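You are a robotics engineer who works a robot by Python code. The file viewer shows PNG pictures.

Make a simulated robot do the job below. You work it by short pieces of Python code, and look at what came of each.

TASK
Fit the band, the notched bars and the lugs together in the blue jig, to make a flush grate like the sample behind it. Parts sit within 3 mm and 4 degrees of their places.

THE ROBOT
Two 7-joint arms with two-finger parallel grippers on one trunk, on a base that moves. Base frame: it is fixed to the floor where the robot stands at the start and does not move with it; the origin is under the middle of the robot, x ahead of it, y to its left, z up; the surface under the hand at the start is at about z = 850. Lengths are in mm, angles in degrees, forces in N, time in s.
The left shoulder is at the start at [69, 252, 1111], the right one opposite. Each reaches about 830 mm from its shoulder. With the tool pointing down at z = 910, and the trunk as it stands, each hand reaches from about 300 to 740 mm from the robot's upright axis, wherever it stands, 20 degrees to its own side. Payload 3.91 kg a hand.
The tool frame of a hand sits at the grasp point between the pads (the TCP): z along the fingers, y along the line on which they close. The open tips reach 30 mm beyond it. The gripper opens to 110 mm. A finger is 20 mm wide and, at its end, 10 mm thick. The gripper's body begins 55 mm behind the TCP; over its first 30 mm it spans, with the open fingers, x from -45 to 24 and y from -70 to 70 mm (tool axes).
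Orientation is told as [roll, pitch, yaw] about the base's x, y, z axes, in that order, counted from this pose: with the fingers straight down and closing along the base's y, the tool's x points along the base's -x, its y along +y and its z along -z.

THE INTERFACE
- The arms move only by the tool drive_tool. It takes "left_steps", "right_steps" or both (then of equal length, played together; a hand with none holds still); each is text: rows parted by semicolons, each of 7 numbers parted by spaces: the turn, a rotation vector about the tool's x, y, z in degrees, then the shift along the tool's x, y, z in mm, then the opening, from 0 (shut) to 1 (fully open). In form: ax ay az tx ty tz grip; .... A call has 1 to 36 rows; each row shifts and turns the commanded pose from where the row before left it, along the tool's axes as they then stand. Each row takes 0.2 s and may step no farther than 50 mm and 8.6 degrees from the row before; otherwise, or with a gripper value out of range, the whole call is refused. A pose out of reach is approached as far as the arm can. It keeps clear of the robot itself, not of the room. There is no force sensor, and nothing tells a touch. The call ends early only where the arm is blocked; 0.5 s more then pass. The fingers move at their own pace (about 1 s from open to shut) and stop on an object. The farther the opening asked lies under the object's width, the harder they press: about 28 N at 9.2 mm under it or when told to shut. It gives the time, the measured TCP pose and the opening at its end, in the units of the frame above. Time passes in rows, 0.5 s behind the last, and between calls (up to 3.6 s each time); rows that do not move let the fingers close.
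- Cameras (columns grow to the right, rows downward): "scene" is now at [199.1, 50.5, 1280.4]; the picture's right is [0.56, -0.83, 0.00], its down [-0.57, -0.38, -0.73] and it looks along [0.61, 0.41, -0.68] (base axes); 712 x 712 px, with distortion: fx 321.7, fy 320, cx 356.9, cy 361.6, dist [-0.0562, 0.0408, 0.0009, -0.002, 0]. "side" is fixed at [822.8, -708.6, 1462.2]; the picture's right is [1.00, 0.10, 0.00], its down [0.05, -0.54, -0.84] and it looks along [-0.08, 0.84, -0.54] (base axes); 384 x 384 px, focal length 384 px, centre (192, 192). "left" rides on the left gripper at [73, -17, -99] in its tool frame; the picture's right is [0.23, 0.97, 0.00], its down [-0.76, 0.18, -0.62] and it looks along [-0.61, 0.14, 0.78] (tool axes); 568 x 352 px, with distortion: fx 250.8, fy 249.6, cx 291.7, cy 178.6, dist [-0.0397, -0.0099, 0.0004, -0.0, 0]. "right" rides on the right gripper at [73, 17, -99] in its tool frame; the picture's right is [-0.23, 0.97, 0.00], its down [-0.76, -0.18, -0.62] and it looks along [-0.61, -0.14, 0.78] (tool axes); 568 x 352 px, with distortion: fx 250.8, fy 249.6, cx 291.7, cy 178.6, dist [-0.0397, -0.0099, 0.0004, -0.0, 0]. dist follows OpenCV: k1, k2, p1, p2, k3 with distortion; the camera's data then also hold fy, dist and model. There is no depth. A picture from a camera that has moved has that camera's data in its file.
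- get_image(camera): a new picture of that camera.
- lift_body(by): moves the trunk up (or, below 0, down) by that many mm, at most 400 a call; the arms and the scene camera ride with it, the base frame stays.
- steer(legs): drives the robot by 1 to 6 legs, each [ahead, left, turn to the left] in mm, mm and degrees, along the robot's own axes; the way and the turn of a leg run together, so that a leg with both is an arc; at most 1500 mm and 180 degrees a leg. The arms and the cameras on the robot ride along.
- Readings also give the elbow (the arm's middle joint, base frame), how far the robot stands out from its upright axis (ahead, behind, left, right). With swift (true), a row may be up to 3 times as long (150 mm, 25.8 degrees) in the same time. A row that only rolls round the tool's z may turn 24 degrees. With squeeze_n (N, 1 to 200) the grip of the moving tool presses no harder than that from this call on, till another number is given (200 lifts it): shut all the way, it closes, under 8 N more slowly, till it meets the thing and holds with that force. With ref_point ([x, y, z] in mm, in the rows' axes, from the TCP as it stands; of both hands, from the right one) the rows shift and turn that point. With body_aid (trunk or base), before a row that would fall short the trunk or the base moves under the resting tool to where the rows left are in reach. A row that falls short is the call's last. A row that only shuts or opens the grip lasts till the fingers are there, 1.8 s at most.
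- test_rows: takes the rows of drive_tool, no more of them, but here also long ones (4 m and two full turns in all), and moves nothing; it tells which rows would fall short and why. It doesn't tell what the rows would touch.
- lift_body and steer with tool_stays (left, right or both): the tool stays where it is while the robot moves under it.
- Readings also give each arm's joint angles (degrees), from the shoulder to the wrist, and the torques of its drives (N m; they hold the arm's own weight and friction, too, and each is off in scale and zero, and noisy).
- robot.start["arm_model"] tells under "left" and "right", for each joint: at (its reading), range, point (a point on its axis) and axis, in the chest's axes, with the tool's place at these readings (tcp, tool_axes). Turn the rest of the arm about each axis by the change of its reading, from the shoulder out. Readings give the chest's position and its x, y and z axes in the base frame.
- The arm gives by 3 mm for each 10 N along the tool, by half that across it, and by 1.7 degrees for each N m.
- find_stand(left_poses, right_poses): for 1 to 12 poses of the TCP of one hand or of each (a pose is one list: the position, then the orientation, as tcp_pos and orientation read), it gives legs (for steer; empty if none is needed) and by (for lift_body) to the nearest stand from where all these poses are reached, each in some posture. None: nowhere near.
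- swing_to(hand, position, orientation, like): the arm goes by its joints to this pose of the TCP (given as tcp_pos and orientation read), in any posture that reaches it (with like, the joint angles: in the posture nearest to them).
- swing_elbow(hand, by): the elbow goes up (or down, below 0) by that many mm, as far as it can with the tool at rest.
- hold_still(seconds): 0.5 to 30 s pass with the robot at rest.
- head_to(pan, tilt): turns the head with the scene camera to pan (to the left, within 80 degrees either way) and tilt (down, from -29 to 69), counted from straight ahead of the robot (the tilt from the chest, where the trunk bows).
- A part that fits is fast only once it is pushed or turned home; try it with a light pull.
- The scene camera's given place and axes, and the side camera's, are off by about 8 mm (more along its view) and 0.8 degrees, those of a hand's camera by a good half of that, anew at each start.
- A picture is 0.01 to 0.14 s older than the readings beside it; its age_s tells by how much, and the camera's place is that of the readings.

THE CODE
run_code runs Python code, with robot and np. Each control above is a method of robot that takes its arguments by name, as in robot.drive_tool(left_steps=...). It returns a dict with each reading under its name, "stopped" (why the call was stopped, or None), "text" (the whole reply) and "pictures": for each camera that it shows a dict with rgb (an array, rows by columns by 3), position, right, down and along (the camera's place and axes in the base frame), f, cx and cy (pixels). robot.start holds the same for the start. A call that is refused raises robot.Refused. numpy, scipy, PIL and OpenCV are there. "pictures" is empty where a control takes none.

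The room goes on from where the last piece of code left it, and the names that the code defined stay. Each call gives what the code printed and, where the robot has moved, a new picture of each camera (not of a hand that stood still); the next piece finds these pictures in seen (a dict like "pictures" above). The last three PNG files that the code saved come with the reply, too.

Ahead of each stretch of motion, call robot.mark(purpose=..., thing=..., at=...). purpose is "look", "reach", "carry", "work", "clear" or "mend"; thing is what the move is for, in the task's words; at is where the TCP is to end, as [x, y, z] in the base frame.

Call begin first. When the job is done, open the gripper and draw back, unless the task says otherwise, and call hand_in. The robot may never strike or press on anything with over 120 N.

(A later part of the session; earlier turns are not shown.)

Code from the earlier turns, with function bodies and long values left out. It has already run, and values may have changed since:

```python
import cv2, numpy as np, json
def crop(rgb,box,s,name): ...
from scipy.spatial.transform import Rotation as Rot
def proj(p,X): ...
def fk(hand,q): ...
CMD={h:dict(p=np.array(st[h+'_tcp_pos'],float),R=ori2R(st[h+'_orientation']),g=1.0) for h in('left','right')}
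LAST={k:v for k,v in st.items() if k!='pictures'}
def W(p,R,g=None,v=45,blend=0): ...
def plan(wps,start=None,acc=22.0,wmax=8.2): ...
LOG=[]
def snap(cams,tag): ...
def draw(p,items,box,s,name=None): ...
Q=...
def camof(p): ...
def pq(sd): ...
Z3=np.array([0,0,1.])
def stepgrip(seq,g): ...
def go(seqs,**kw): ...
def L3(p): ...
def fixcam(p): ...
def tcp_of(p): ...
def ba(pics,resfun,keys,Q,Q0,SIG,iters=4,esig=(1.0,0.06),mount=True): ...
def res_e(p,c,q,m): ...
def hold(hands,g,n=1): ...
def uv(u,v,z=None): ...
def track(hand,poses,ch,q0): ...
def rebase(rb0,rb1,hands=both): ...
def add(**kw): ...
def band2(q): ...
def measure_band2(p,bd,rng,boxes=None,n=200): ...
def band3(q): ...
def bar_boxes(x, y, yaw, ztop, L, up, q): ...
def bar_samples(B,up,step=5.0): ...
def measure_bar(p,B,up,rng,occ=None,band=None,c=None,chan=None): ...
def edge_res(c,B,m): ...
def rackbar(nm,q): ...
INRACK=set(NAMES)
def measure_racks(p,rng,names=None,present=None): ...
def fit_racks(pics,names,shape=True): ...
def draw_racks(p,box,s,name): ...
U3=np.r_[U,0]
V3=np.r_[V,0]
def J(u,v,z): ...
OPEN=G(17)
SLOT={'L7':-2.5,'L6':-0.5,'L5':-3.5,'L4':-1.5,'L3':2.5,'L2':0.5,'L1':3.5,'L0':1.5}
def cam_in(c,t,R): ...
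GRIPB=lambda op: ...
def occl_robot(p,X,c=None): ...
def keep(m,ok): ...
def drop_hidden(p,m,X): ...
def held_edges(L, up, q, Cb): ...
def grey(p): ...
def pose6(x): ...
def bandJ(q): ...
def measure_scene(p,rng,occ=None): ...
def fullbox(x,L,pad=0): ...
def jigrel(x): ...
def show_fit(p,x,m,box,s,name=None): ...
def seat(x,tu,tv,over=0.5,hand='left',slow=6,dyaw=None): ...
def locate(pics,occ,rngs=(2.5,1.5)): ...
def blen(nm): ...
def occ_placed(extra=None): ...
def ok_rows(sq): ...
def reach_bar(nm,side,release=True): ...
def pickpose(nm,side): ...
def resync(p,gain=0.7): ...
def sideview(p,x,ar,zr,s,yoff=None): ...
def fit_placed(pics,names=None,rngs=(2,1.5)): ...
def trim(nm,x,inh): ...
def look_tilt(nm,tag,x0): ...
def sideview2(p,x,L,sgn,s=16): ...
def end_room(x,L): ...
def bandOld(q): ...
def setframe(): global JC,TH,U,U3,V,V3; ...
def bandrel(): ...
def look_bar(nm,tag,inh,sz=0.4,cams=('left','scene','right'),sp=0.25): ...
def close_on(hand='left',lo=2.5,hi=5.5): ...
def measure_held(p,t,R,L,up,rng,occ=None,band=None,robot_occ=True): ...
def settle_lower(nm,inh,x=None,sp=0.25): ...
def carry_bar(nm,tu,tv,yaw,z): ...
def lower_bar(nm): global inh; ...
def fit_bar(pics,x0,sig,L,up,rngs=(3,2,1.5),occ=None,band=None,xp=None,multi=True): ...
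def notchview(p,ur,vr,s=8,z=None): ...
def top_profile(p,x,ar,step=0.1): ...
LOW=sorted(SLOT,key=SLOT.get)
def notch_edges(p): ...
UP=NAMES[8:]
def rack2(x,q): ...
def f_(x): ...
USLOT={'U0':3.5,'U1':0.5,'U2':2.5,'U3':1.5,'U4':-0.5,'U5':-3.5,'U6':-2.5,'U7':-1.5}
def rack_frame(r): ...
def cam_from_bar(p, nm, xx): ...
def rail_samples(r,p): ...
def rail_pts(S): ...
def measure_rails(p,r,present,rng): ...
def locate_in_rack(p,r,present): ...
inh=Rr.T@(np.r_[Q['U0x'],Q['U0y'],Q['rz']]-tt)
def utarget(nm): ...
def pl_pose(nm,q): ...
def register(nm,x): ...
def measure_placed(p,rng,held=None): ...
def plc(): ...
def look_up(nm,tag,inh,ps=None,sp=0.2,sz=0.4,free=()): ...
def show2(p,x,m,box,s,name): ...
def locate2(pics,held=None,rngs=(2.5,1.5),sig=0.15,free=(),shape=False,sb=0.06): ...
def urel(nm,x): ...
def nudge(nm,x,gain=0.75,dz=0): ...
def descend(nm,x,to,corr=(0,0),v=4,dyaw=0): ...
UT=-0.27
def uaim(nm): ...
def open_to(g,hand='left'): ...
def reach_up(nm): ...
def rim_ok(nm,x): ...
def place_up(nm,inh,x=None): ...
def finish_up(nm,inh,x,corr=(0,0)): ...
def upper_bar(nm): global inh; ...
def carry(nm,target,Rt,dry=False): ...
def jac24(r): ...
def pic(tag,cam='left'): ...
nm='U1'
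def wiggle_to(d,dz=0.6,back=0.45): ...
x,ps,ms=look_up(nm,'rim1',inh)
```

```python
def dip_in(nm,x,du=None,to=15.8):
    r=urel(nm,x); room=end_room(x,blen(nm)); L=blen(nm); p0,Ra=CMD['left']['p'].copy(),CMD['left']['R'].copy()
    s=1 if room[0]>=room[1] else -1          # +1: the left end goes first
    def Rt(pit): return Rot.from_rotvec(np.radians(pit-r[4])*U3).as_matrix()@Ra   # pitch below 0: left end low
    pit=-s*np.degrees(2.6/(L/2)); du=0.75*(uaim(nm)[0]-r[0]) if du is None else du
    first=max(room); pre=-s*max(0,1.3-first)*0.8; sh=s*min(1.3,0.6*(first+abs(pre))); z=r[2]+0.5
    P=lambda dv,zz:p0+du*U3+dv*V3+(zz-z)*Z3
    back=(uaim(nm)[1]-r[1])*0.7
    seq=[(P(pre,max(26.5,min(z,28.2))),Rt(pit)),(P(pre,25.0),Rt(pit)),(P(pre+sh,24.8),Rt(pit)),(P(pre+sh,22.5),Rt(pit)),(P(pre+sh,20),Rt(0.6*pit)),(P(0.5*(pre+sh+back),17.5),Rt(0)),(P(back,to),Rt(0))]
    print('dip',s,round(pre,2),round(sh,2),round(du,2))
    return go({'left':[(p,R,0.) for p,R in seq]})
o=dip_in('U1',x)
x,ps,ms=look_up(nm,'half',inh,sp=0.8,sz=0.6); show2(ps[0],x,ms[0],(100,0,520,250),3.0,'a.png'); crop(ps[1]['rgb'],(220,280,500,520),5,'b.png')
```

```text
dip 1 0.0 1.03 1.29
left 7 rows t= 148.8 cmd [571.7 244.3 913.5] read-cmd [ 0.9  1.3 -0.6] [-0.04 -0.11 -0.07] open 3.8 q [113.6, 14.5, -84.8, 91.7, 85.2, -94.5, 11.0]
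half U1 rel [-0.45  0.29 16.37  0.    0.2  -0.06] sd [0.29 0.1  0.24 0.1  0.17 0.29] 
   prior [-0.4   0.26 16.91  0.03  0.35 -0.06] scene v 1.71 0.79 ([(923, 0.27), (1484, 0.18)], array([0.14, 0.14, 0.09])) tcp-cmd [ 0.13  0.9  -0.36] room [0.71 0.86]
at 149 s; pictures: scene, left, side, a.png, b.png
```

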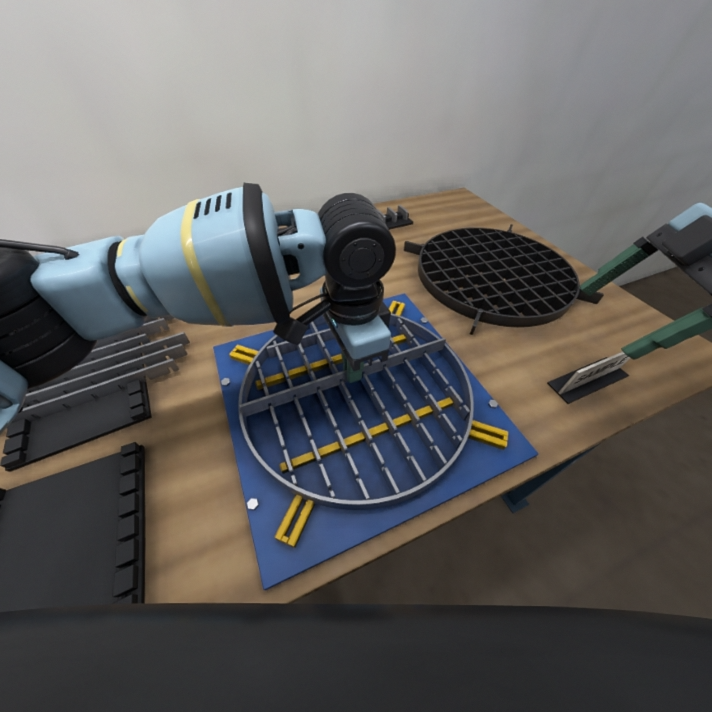

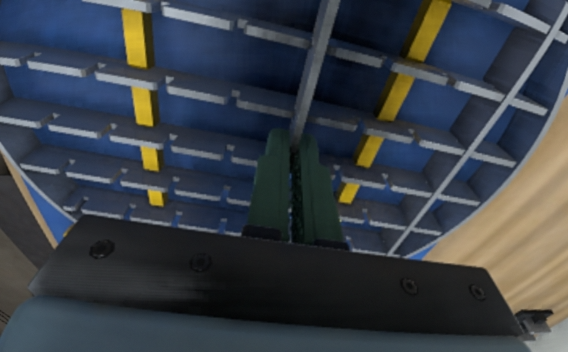

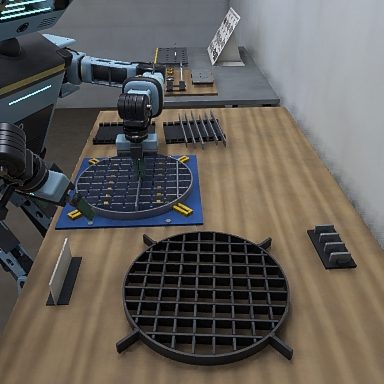

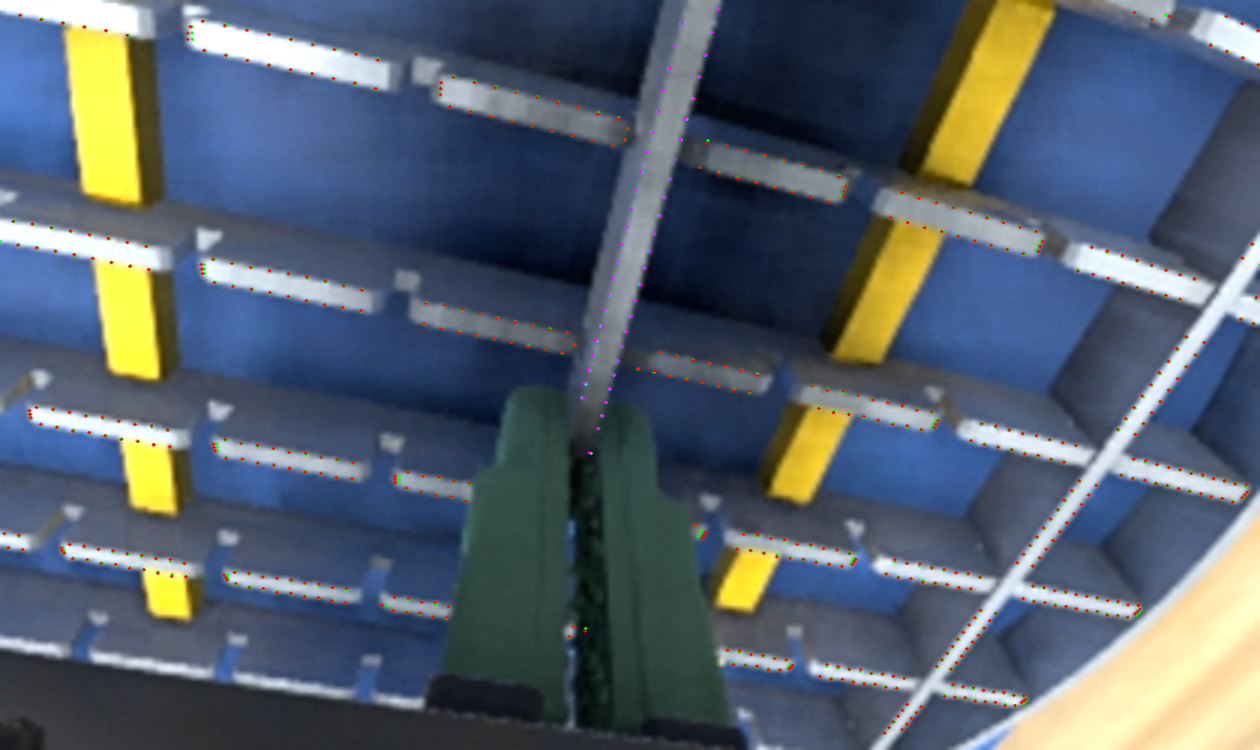

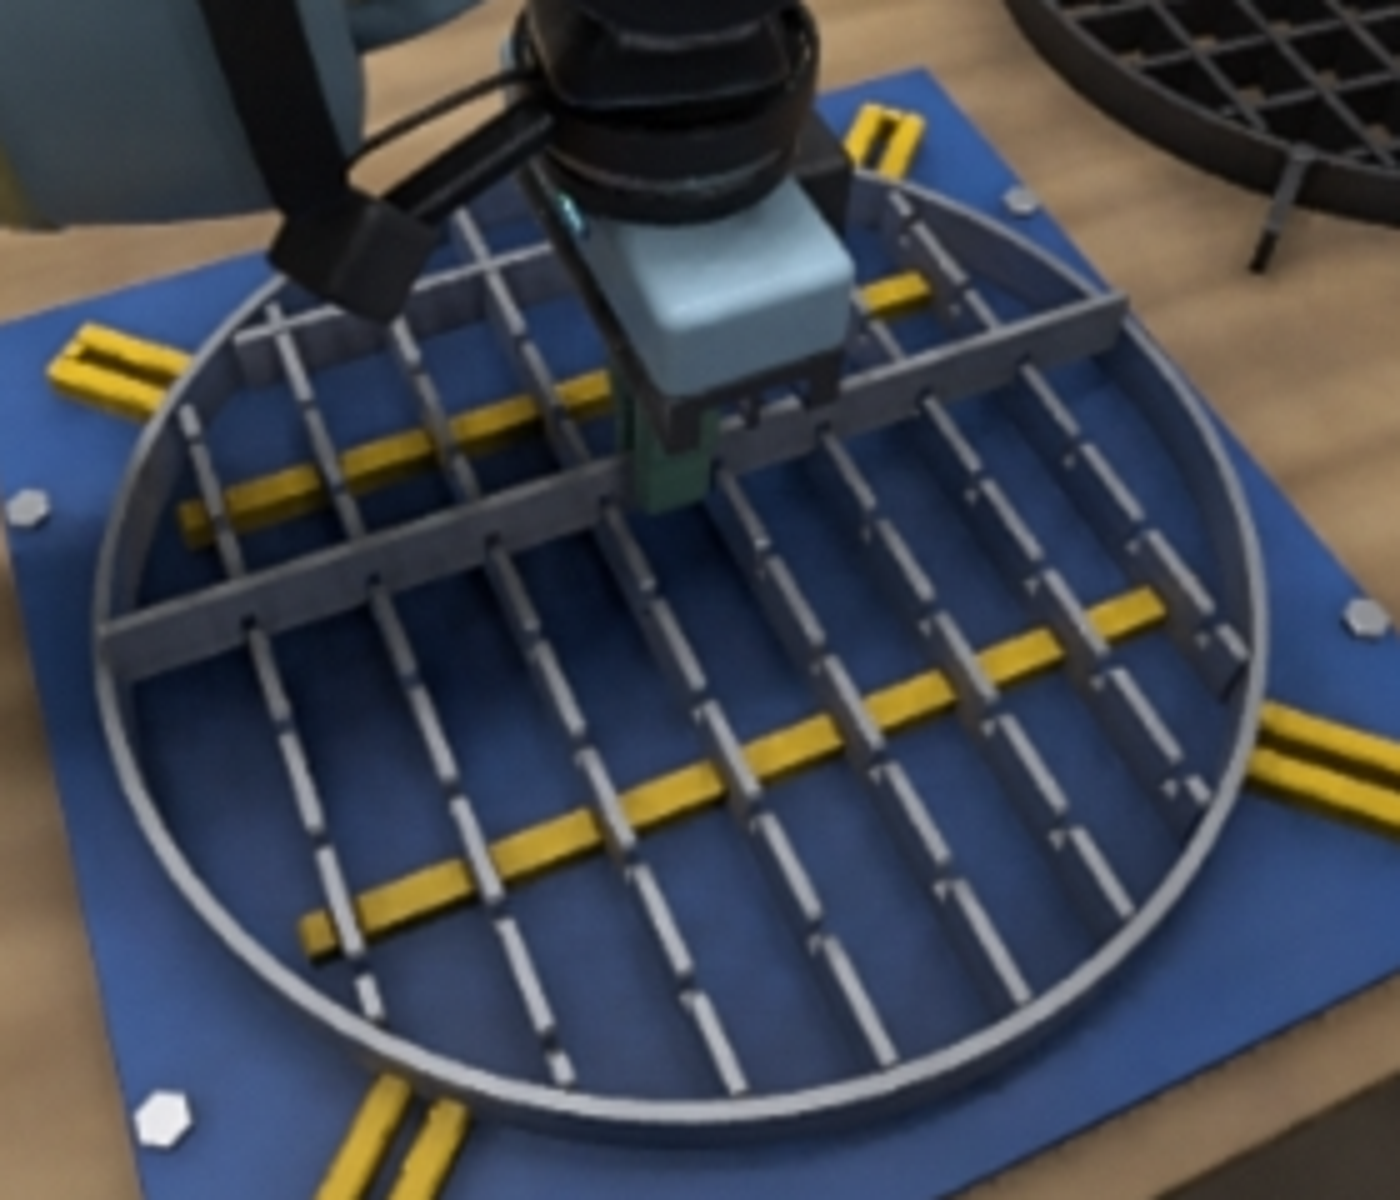

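```python
def press_home(nm,inh,x):
    r=urel(nm,x); p0,Ra=CMD['left']['p'].copy(),CMD['left']['R'].copy(); e=np.array([UT,0.12])-r[:2]; e=np.where(abs(e)>0.6,0.5*e,0); d=e[0]*U3+e[1]*V3
    Rn=Rot.from_rotvec(np.radians(-0.6*(r[4]+0.1))*U3).as_matrix()@Ra; h=r[2]+0.5+0.9
    sq=plan({'left':[W(p0+d-2*Z3,Rn,v=4,blend=1),W(p0+d-h*Z3,Rn,v=5)]},acc=6); sq['left']=stepgrip(sq['left'],0.); go(sq)
    x,ps,ms=look_up(nm,'down',inh,sp=0.6,sz=0.8,free=LOW); r=urel(nm,x)
    show2(ps[0],x,ms[0],(100,0,520,250),3.0,'a.png'); crop(ps[1]['rgb'],(220,280,500,520),4,'b.png')
    if abs(r[2])>1.6 or abs(r[4])>0.7: raise RuntimeError('not flush')
    register(nm,x); plc(); resync(ps[0],0.5)
press_home('U1',inh,x)
```

```text
left 5 rows t= 150.0 cmd [571.7 244.3 895.8] read-cmd [1.4 0.9 1. ] [-0.2   0.17  0.03] open 3.8 q [112.0, 14.6, -85.6, 91.5, 83.6, -93.0, 10.7]
down U1 rel [-0.35 -0.37 -0.74  0.04 -0.04 -0.19] sd [0.29 0.1  0.27 0.1  0.18 0.3 ] 
   prior [-0.34 -0.41 -0.13  0.05  0.06 -0.21] scene v -0.0 0.84 ([(815, 0.26), (1425, 0.18)], array([0.14, 0.17, 0.09])) tcp-cmd [0.31 0.33 0.38] room [1.45 0.08]
L5(-0.08 0.14 -0.01)  L7(-0.24 0.02 -0.06)  L4(-0.36 0.40 0.02)  L6(-0.27 0.19 0.17)  L2(-0.35 0.20 -0.02)  L0(-0.24 0.05 0.14)  L3(-0.40 0.21 0.08)  L1(-0.61 0.22 -0.04)  U1(-0.35 -0.37 0.04)  U0(-0.65 0.05 -0.03) band [0.29 0.31]
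at 150 s; pictures: scene, left, side, a.png, b.png
```

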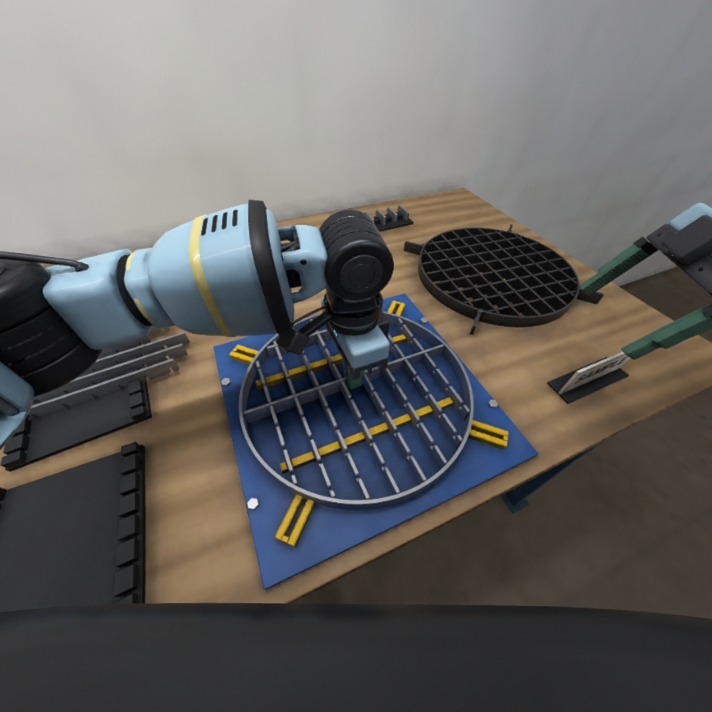

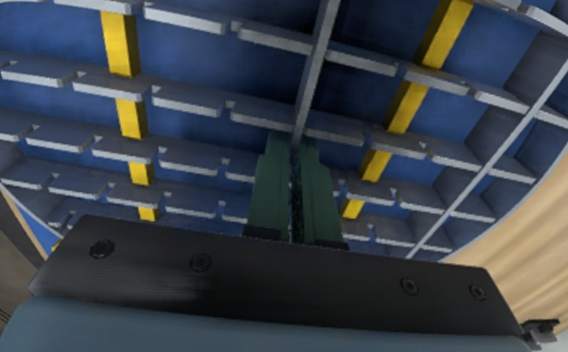

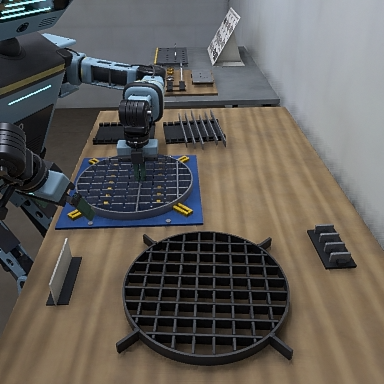

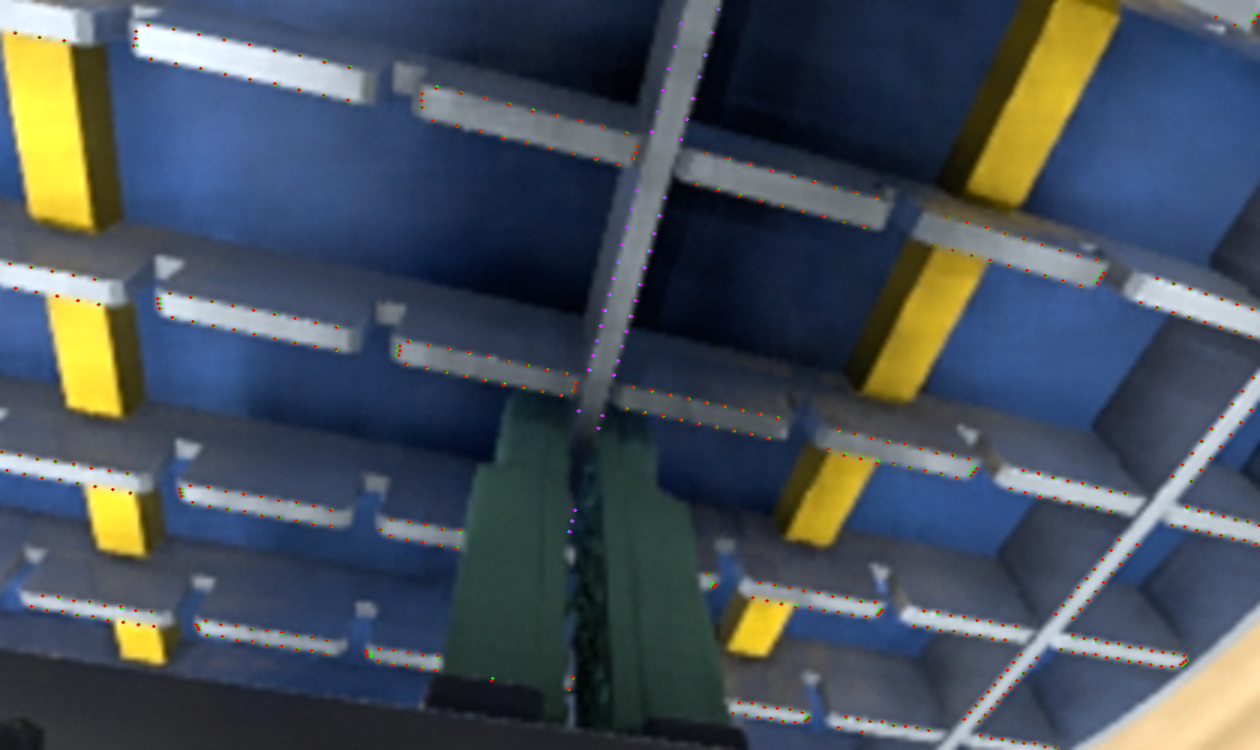

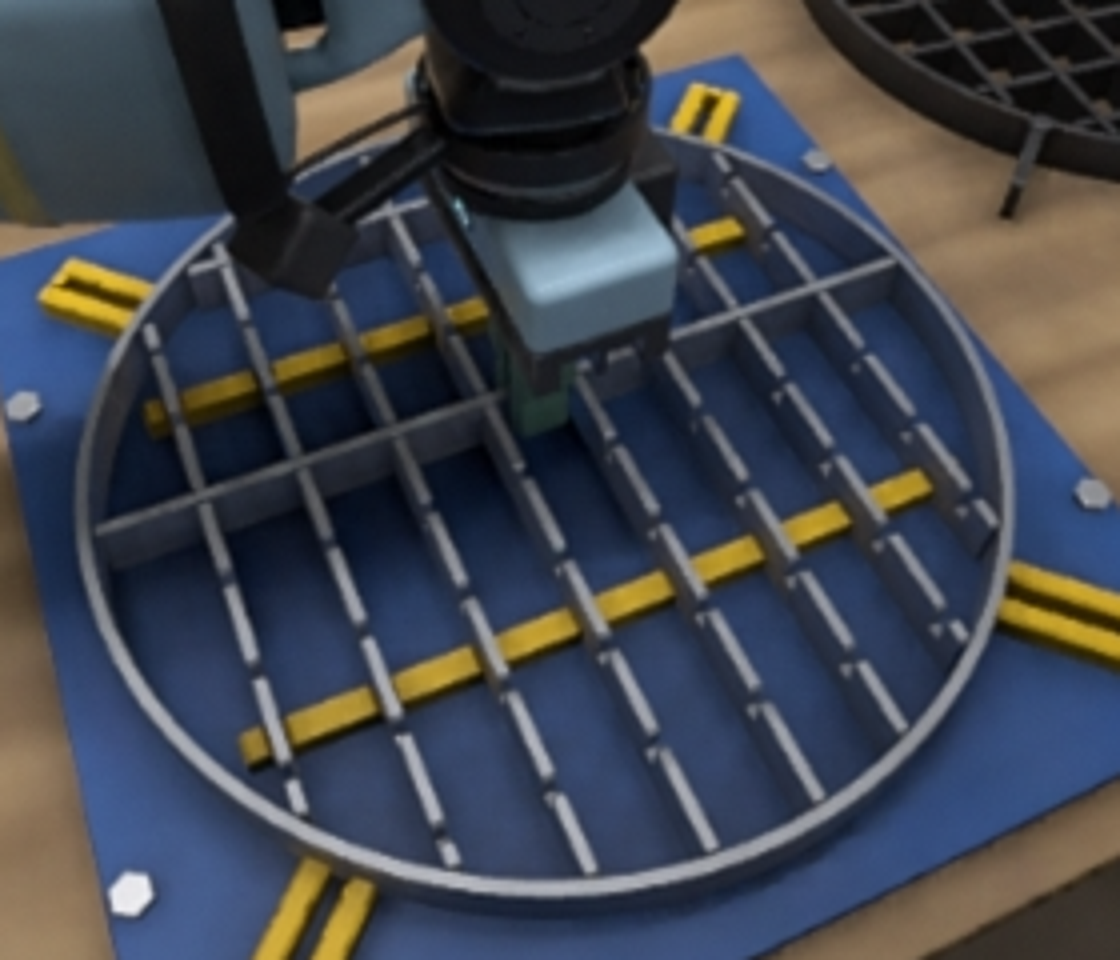

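```python
import inspect
def up_fetch(nm,h=5.0):
    inh=reach_up(nm); a_=uaim(nm)
    carry_bar(nm, USLOT[nm]*Q['pitch']+a_[0], a_[1]-inh[0], -90, 883+25+h+inh[2])
    x,ps,ms=look_up(nm,'hover',inh)
    show2(ps[0],x,ms[0],(100,0,520,250),3.0,'a.png'); crop(ps[1]['rgb'],(220,280,500,520),4,'b.png')
    return inh,x,ps,ms
nm='U2'; inh,x,ps,ms=up_fetch(nm,5.5)
```

```text
left 1 rows t= 150.6 cmd [571.8 244.5 895.8] read-cmd [-1.9  1.6 -1.3] [-0.19  0.07  0.03] open 16.5 q [111.8, 14.6, -85.7, 91.7, 83.4, -92.9, 10.9]
left 15 rows t= 154.0 cmd [647.8 643.1 902.1] read-cmd [-0.8  0.1  0. ] [-0.17 -0.14 -0.31] open 16.5 q [108.8, 74.6, -80.7, 108.5, 87.3, -90.1, -27.4]
rack [(29, 0.07), (22, 0.21)] 0.23 [ 0.31 -0.33 -0.56 -0.07 -0.12  0.04] inh [ 1.18  0.53 18.33] tcp-cmd [-0.32 -1.18 -0.66]
left 1 rows t= 154.5 cmd [647.8 643.1 902.1] read-cmd [-0.6  0.1  0. ] [-0.19 -0.04  0.09] open 3.7 q [108.7, 74.6, -80.7, 108.5, 87.3, -90.1, -27.0]
left 16 rows t= 157.8 cmd [642.7 254.5 931.8] read-cmd [ 0.8 -0.   1.2] [0.2  0.03 0.03] open 3.5 q [116.8, 14.3, -83.9, 78.2, 86.6, -95.1, -2.0]
hover U2 rel [-0.47 -0.18 29.86  0.13  0.08 -0.08] sd [0.27 0.1  0.21 0.09 0.13 0.27] 
   prior [-0.41 -0.18 30.66  0.16  0.12 -0.02] scene v -0.0 0.61 ([(941, 0.29), (2171, 0.18)], array([0.16, 0.15, 0.11])) tcp-cmd [ 0.23 -0.43  0.08] room [1.79 0.67]
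at 158 s; pictures: scene, left, side, c.png, a.png, b.png
```

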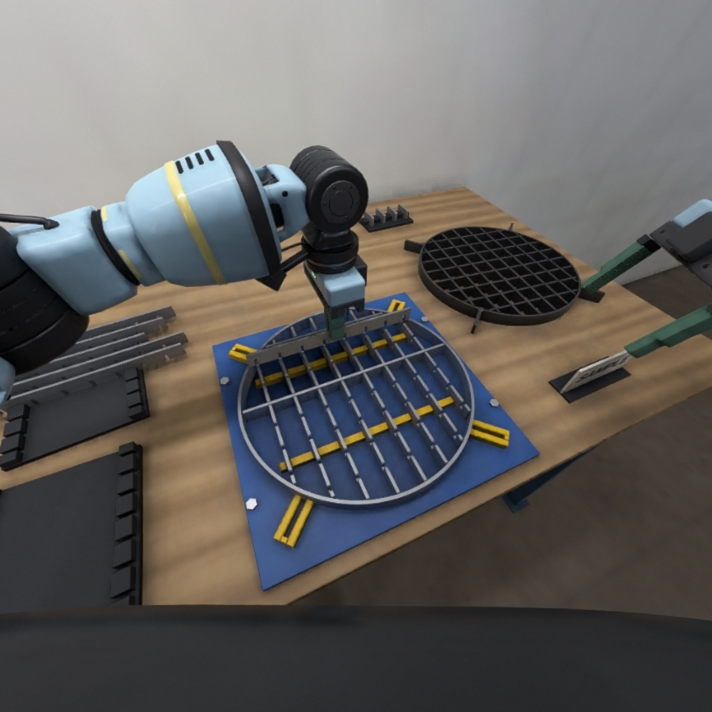

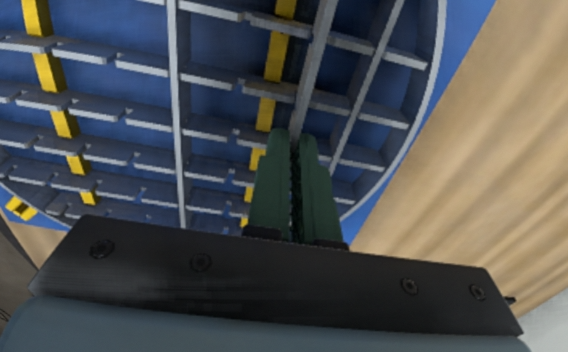

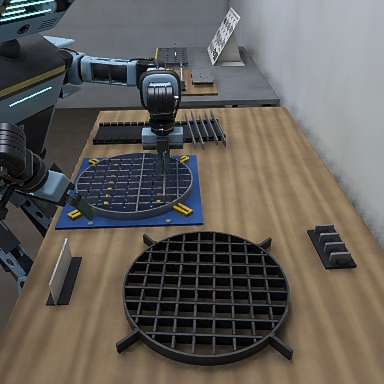

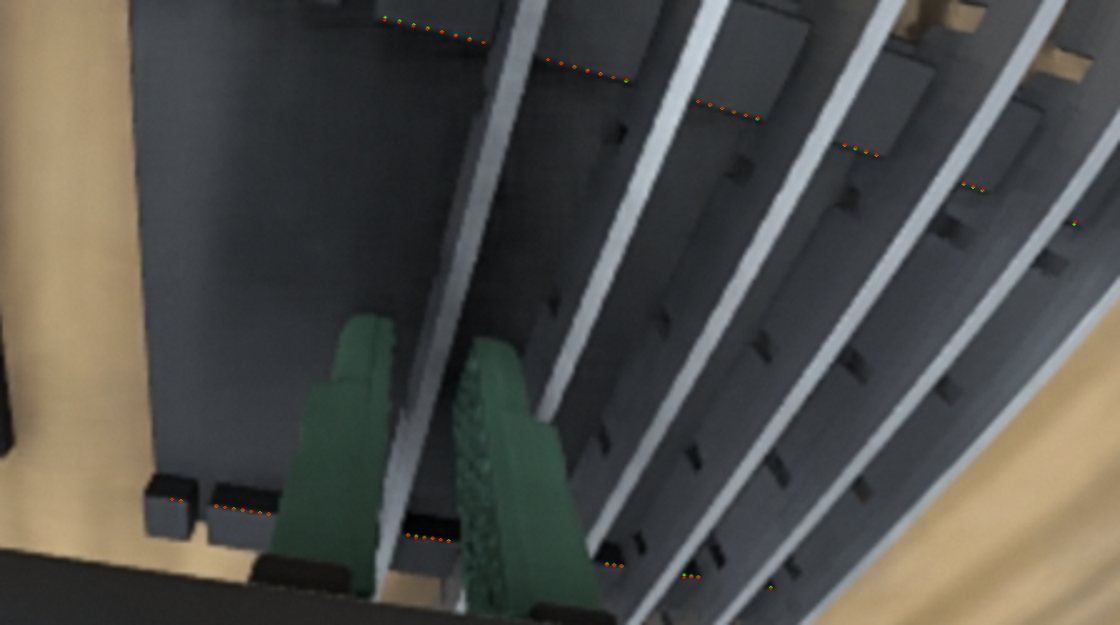

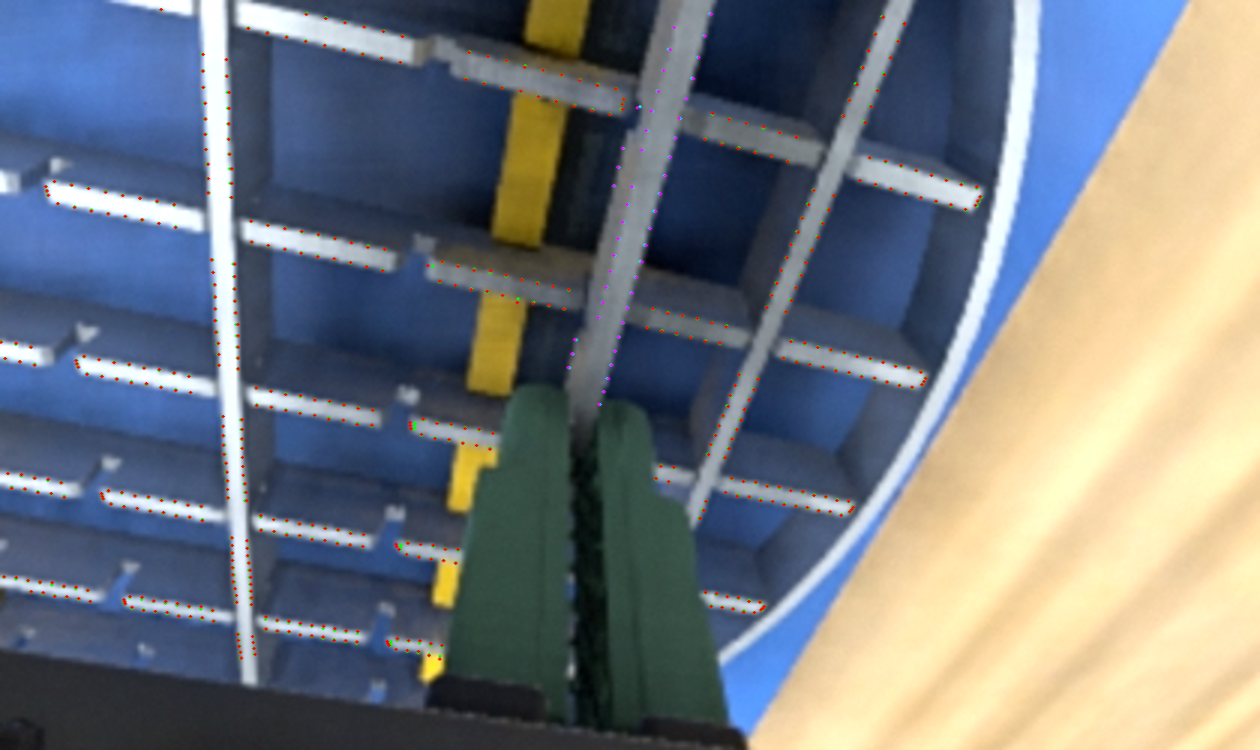

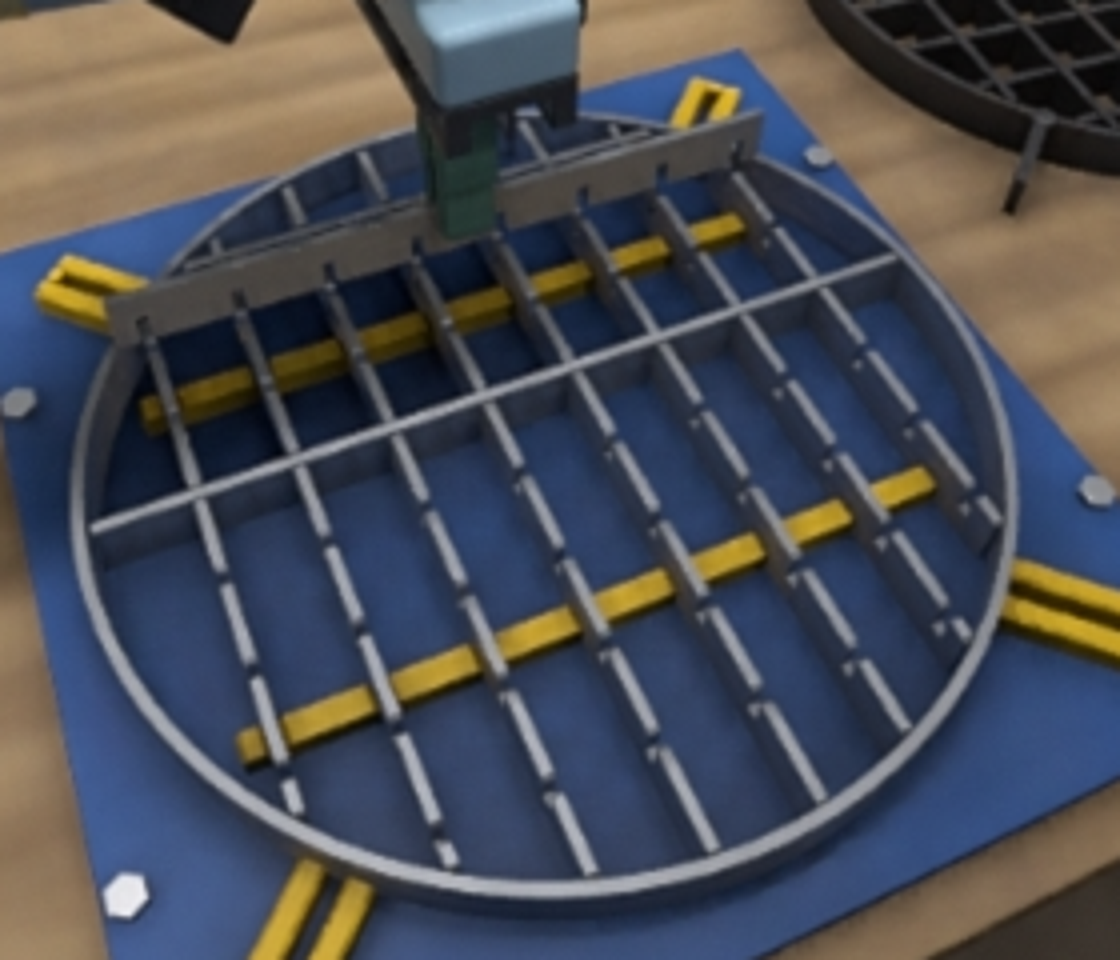

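```python
def up_dip(nm,inh,x):
    o=dip_in(nm,x)
    x,ps,ms=look_up(nm,'half',inh,sp=0.8,sz=0.6)
    show2(ps[0],x,ms[0],(100,0,520,250),3.0,'a.png'); crop(ps[1]['rgb'],(220,280,500,520),4,'b.png')
    return x,ps,ms
x,ps,ms=up_dip(nm,inh,x)
```

```text
dip 1 0.0 1.07 -0.07
left 7 rows t= 159.5 cmd [642.6 254.8 917.3] read-cmd [1.4 0.9 0. ] [ 0.01 -0.2   0.13] open 3.5 q [115.2, 14.8, -84.4, 78.9, 85.2, -93.6, -1.9]
half U2 rel [-0.2   0.79 13.97  0.15 -0.16  0.11] sd [0.29 0.1  0.24 0.1  0.17 0.26] 
   prior [-0.14  0.74 14.64  0.17 -0.19  0.2 ] scene v 1.45 0.83 ([(782, 0.28), (2203, 0.19)], array([0.15, 0.14, 0.11])) tcp-cmd [ 0.41  0.31 -1.38] room [0.9  1.18]
at 160 s; pictures: scene, left, side, a.png, b.png
```

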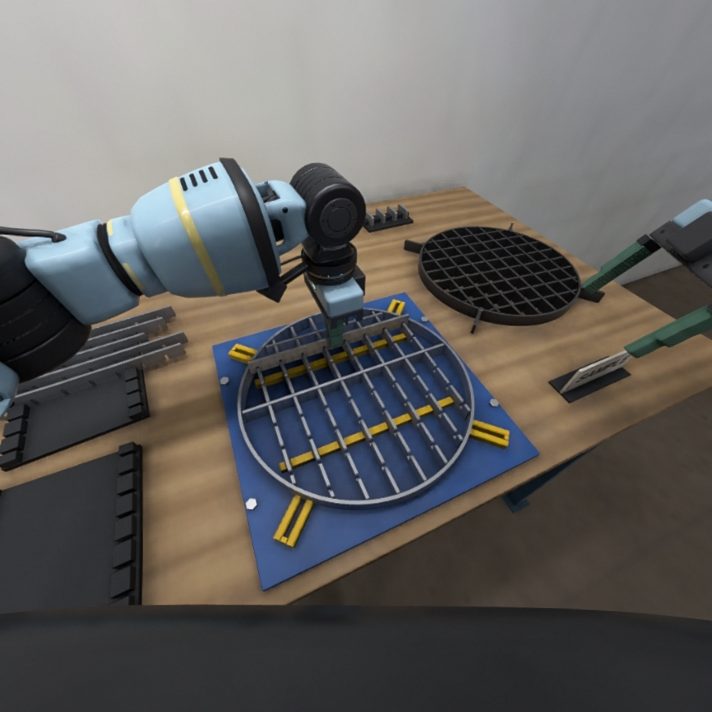

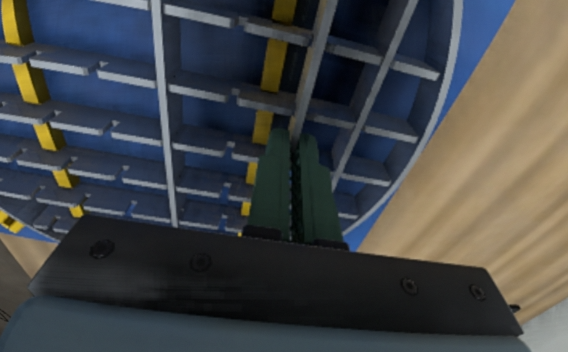

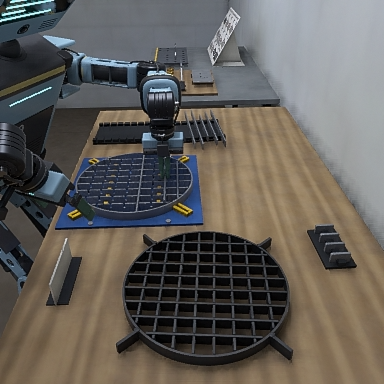

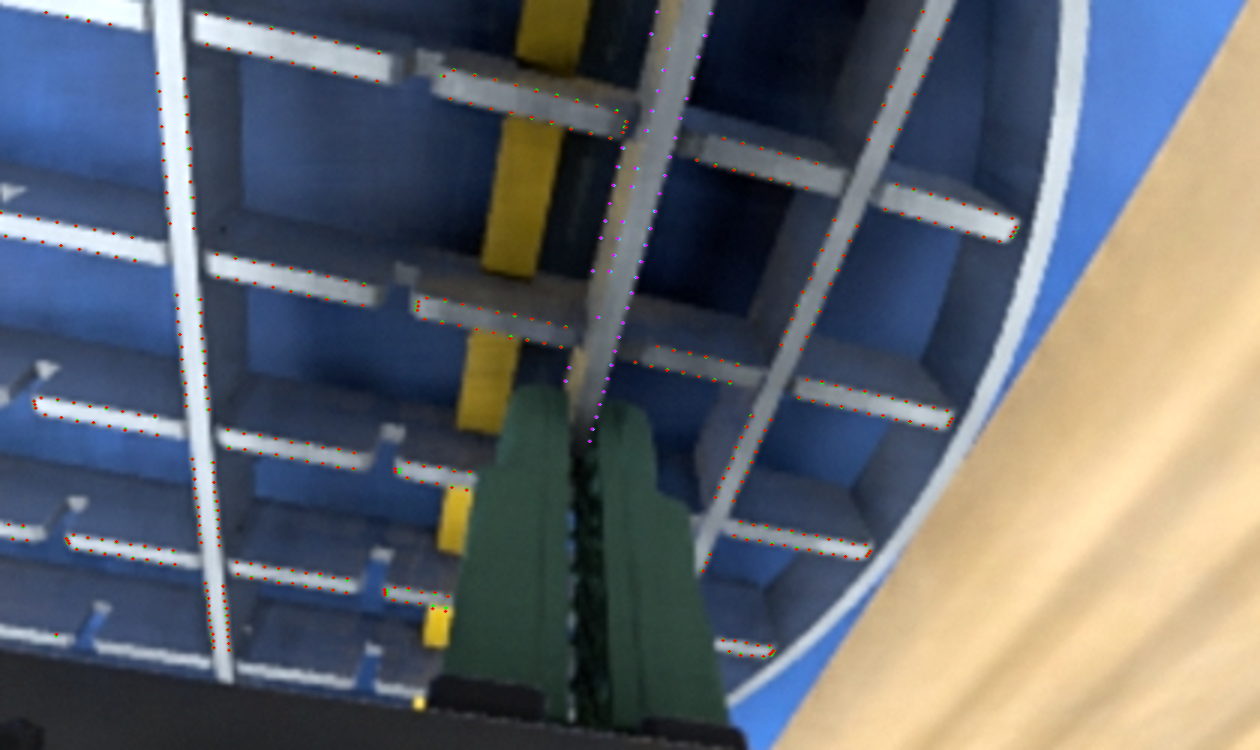

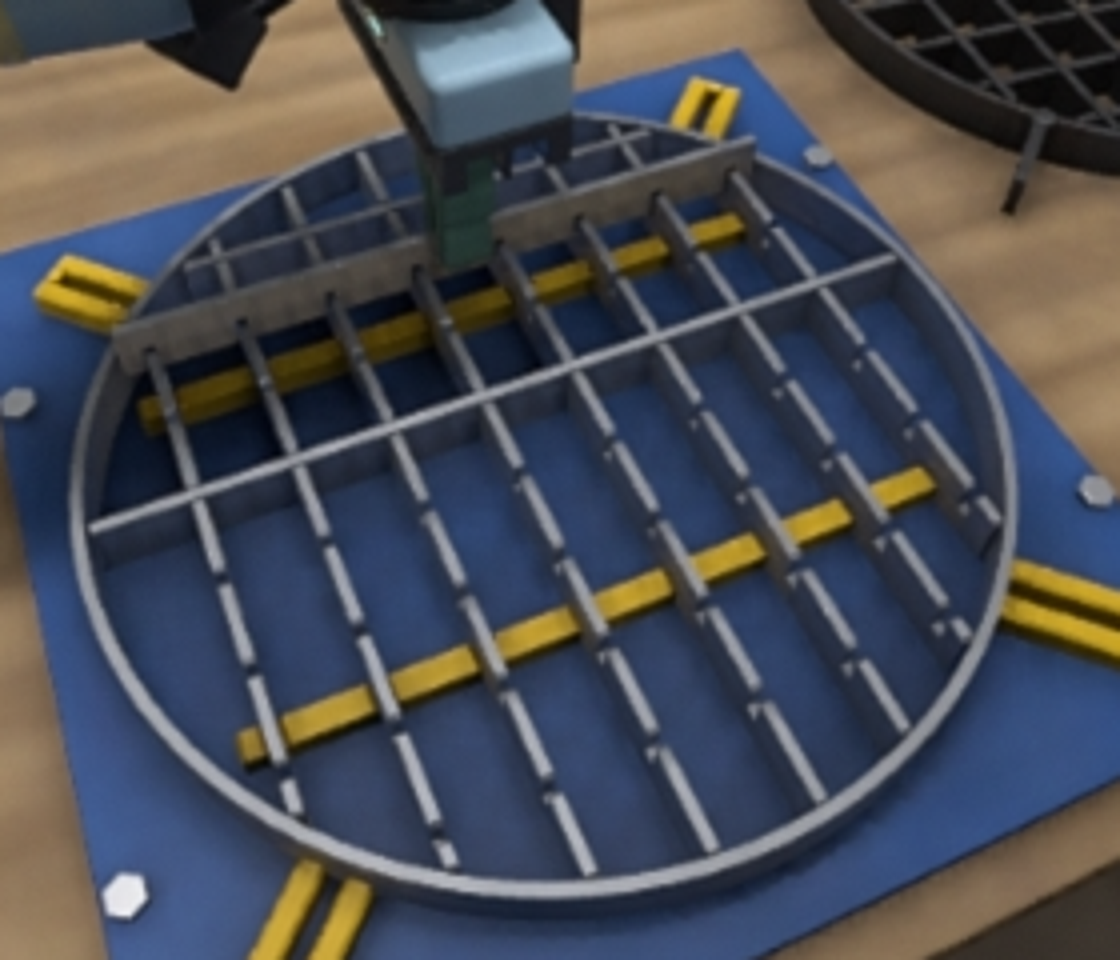

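```python
press_home(nm,inh,x)
```

```text
left 4 rows t= 160.8 cmd [642.7 254.5 901.9] read-cmd [-0.5  0.7  0.4] [-0.09  0.19  0.13] open 3.5 q [113.8, 14.6, -84.8, 78.2, 84.4, -92.7, -2.4]
down U2 rel [-0.07  0.4  -0.46  0.1   0.03 -0.36] sd [0.29 0.11 0.28 0.1  0.19 0.29] 
   prior [-0.02  0.37  0.38  0.15 -0.17 -0.22] scene v 0.95 0.97 ([(711, 0.27), (2169, 0.18)], array([0.15, 0.18, 0.1 ])) tcp-cmd [ 0.66  0.31 -0.26] room [1.08 0.94]
L5(0.05 0.20 -0.03)  L7(-0.09 0.19 -0.06)  L4(-0.29 0.39 0.03)  L6(-0.11 0.12 0.16)  L2(-0.27 0.28 0.01)  L0(-0.35 0.07 0.11)  L3(-0.40 0.27 0.16)  L1(-0.59 0.18 0.05)  U1(-0.47 -0.37 0.05)  U2(-0.07 0.40 0.10)  U0(-0.44 0.05 -0.04) band [0.35 0.32]
at 161 s; pictures: scene, left, side, a.png, b.png
```

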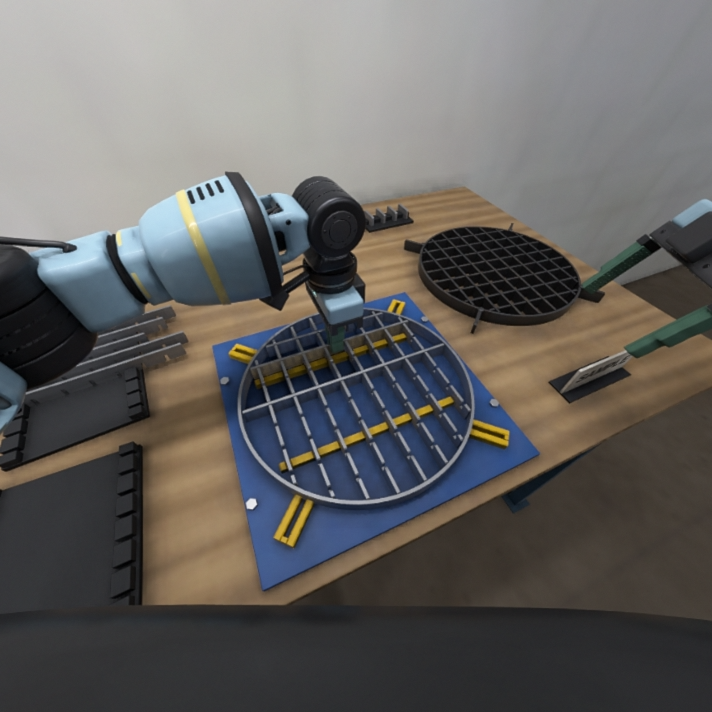

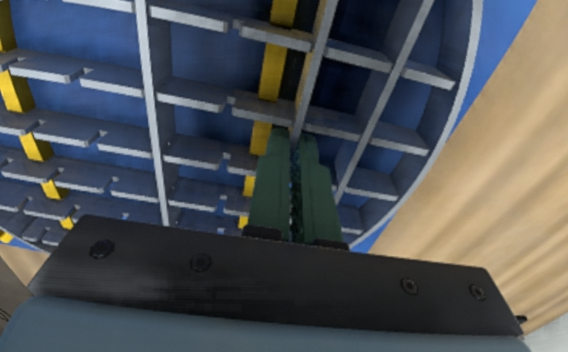

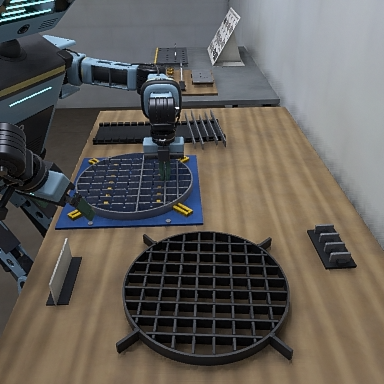

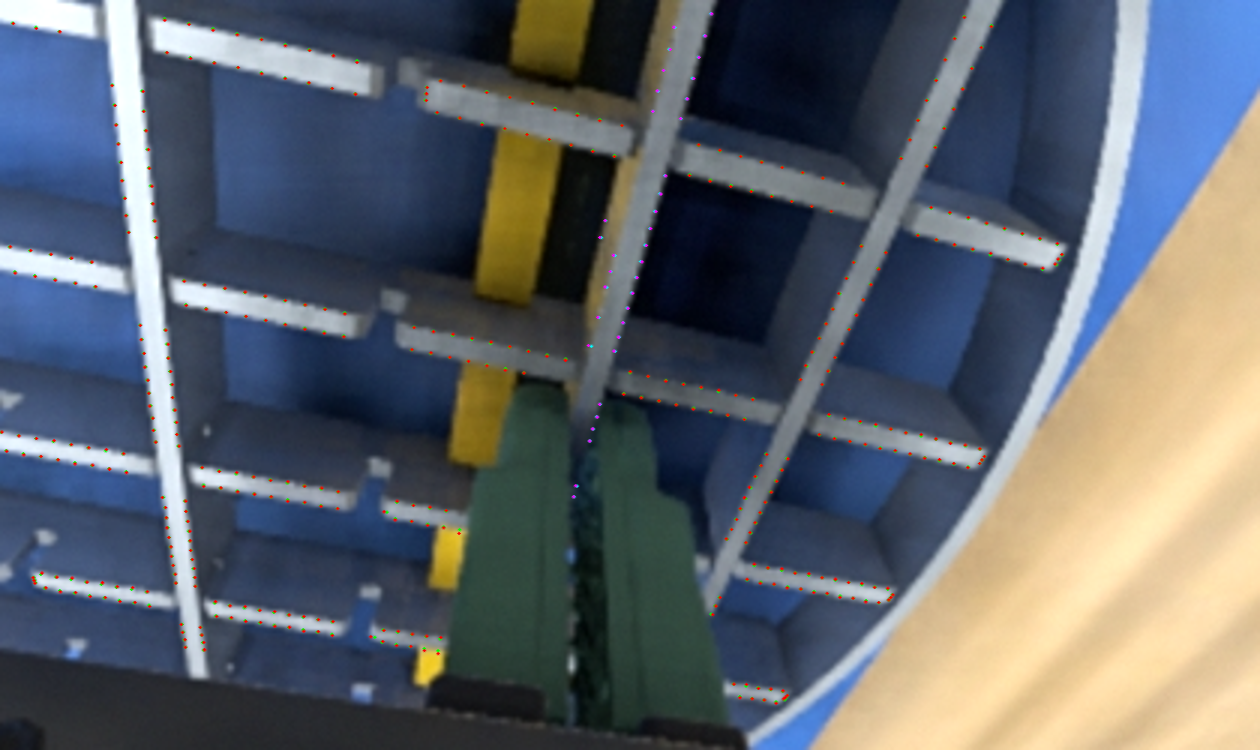

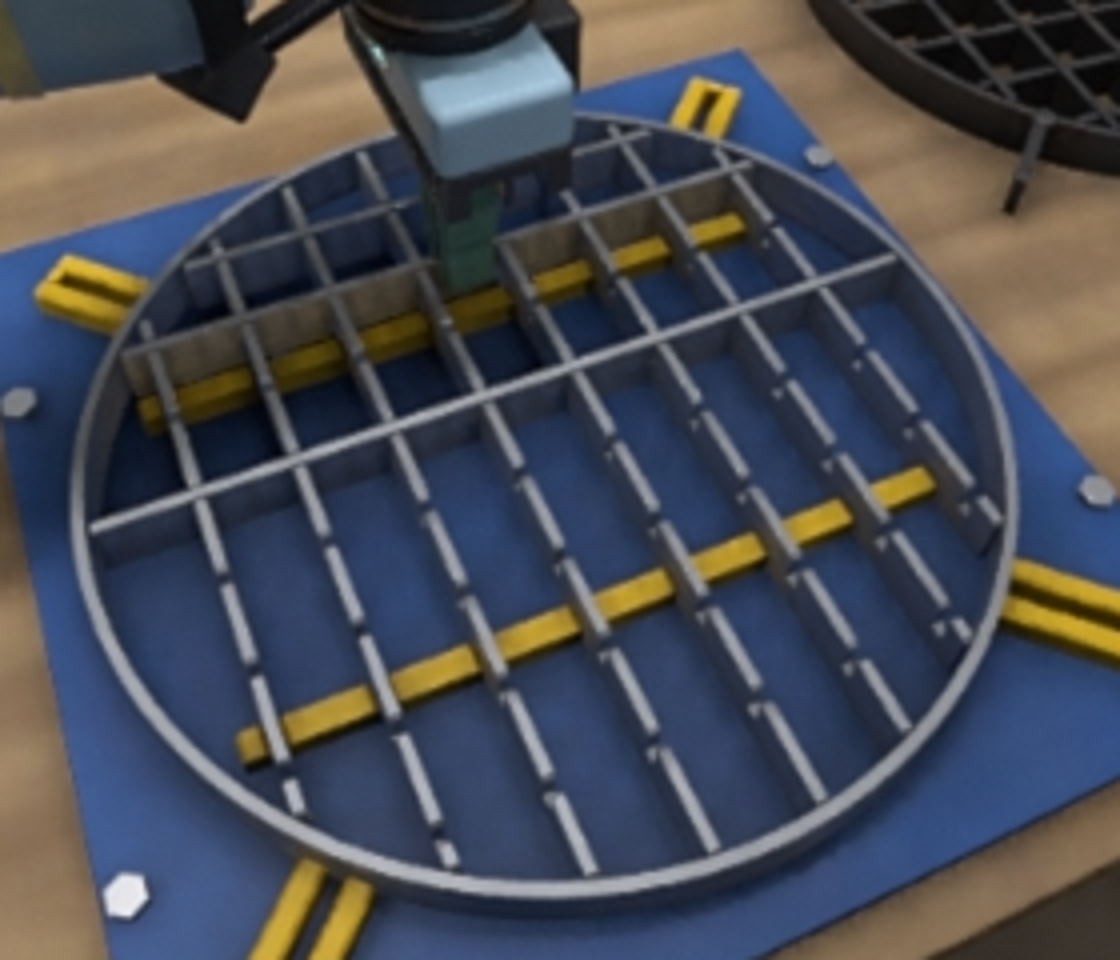

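```python
nm='U3'; inh,x,ps,ms=up_fetch(nm,5.5)
```

```text
left 1 rows t= 161.4 cmd [643.  254.6 901.9] read-cmd [-1.2  0.6  0.5] [-0.09  0.19  0.13] open 17.5 q [113.8, 14.6, -84.8, 78.3, 84.4, -92.7, -2.4]
left 15 rows t= 164.8 cmd [674.1 649.1 902.1] read-cmd [-1.3  1.2 -1. ] [ 0.22 -0.05 -0.01] open 17.5 q [108.4, 71.8, -80.4, 102.1, 86.6, -90.4, -30.8]
rack [(28, 0.18), (28, 0.11)] 0.22 [-0.37 -1.58 -0.86 -0.12 -0.17  0.02] inh [ 1.33  1.5  17.18] tcp-cmd [-1.22 -1.65 -1.82]
left 1 rows t= 165.4 cmd [674.1 649.1 902.1] read-cmd [ 0.5  0.6 -2.4] [-0.19 -0.04 -0.01] open 3.7 q [108.3, 72.0, -80.3, 102.0, 86.8, -90.0, -31.0]
left 17 rows t= 168.9 cmd [607.5 249.5 930.7] read-cmd [0.4 0.5 0. ] [0.   0.   0.13] open 0.1 q [115.7, 14.9, -83.7, 85.6, 86.4, -95.1, 4.6]
Traceback (most recent call last):
  File "code79", line 1, in <module>
    nm='U3'; inh,x,ps,ms=up_fetch(nm,5.5)
                         ~~~~~~~~^^^^^^^^
  File "code76", line 3, in up_fetch
    carry_bar(nm, USLOT[nm]*Q['pitch']+a_[0], a_[1]-inh[0], -90, 883+25+h+inh[2])
    ~~~~~~~~~^^^^^^^^^^^^^^^^^^^^^^^^^^^^^^^^^^^^^^^^^^^^^^^^^^^^^^^^^^^^^^^^^^^^
  File "code50", line 5, in carry_bar
    if o['stopped'] or not 2.5<o['left_opening']<5.5: raise RuntimeError('grip')
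                                                      ^^^^^^^^^^^^^^^^^^^^^^^^^^
RuntimeError: grip
at 169 s; pictures: scene, left, side, c.png
```

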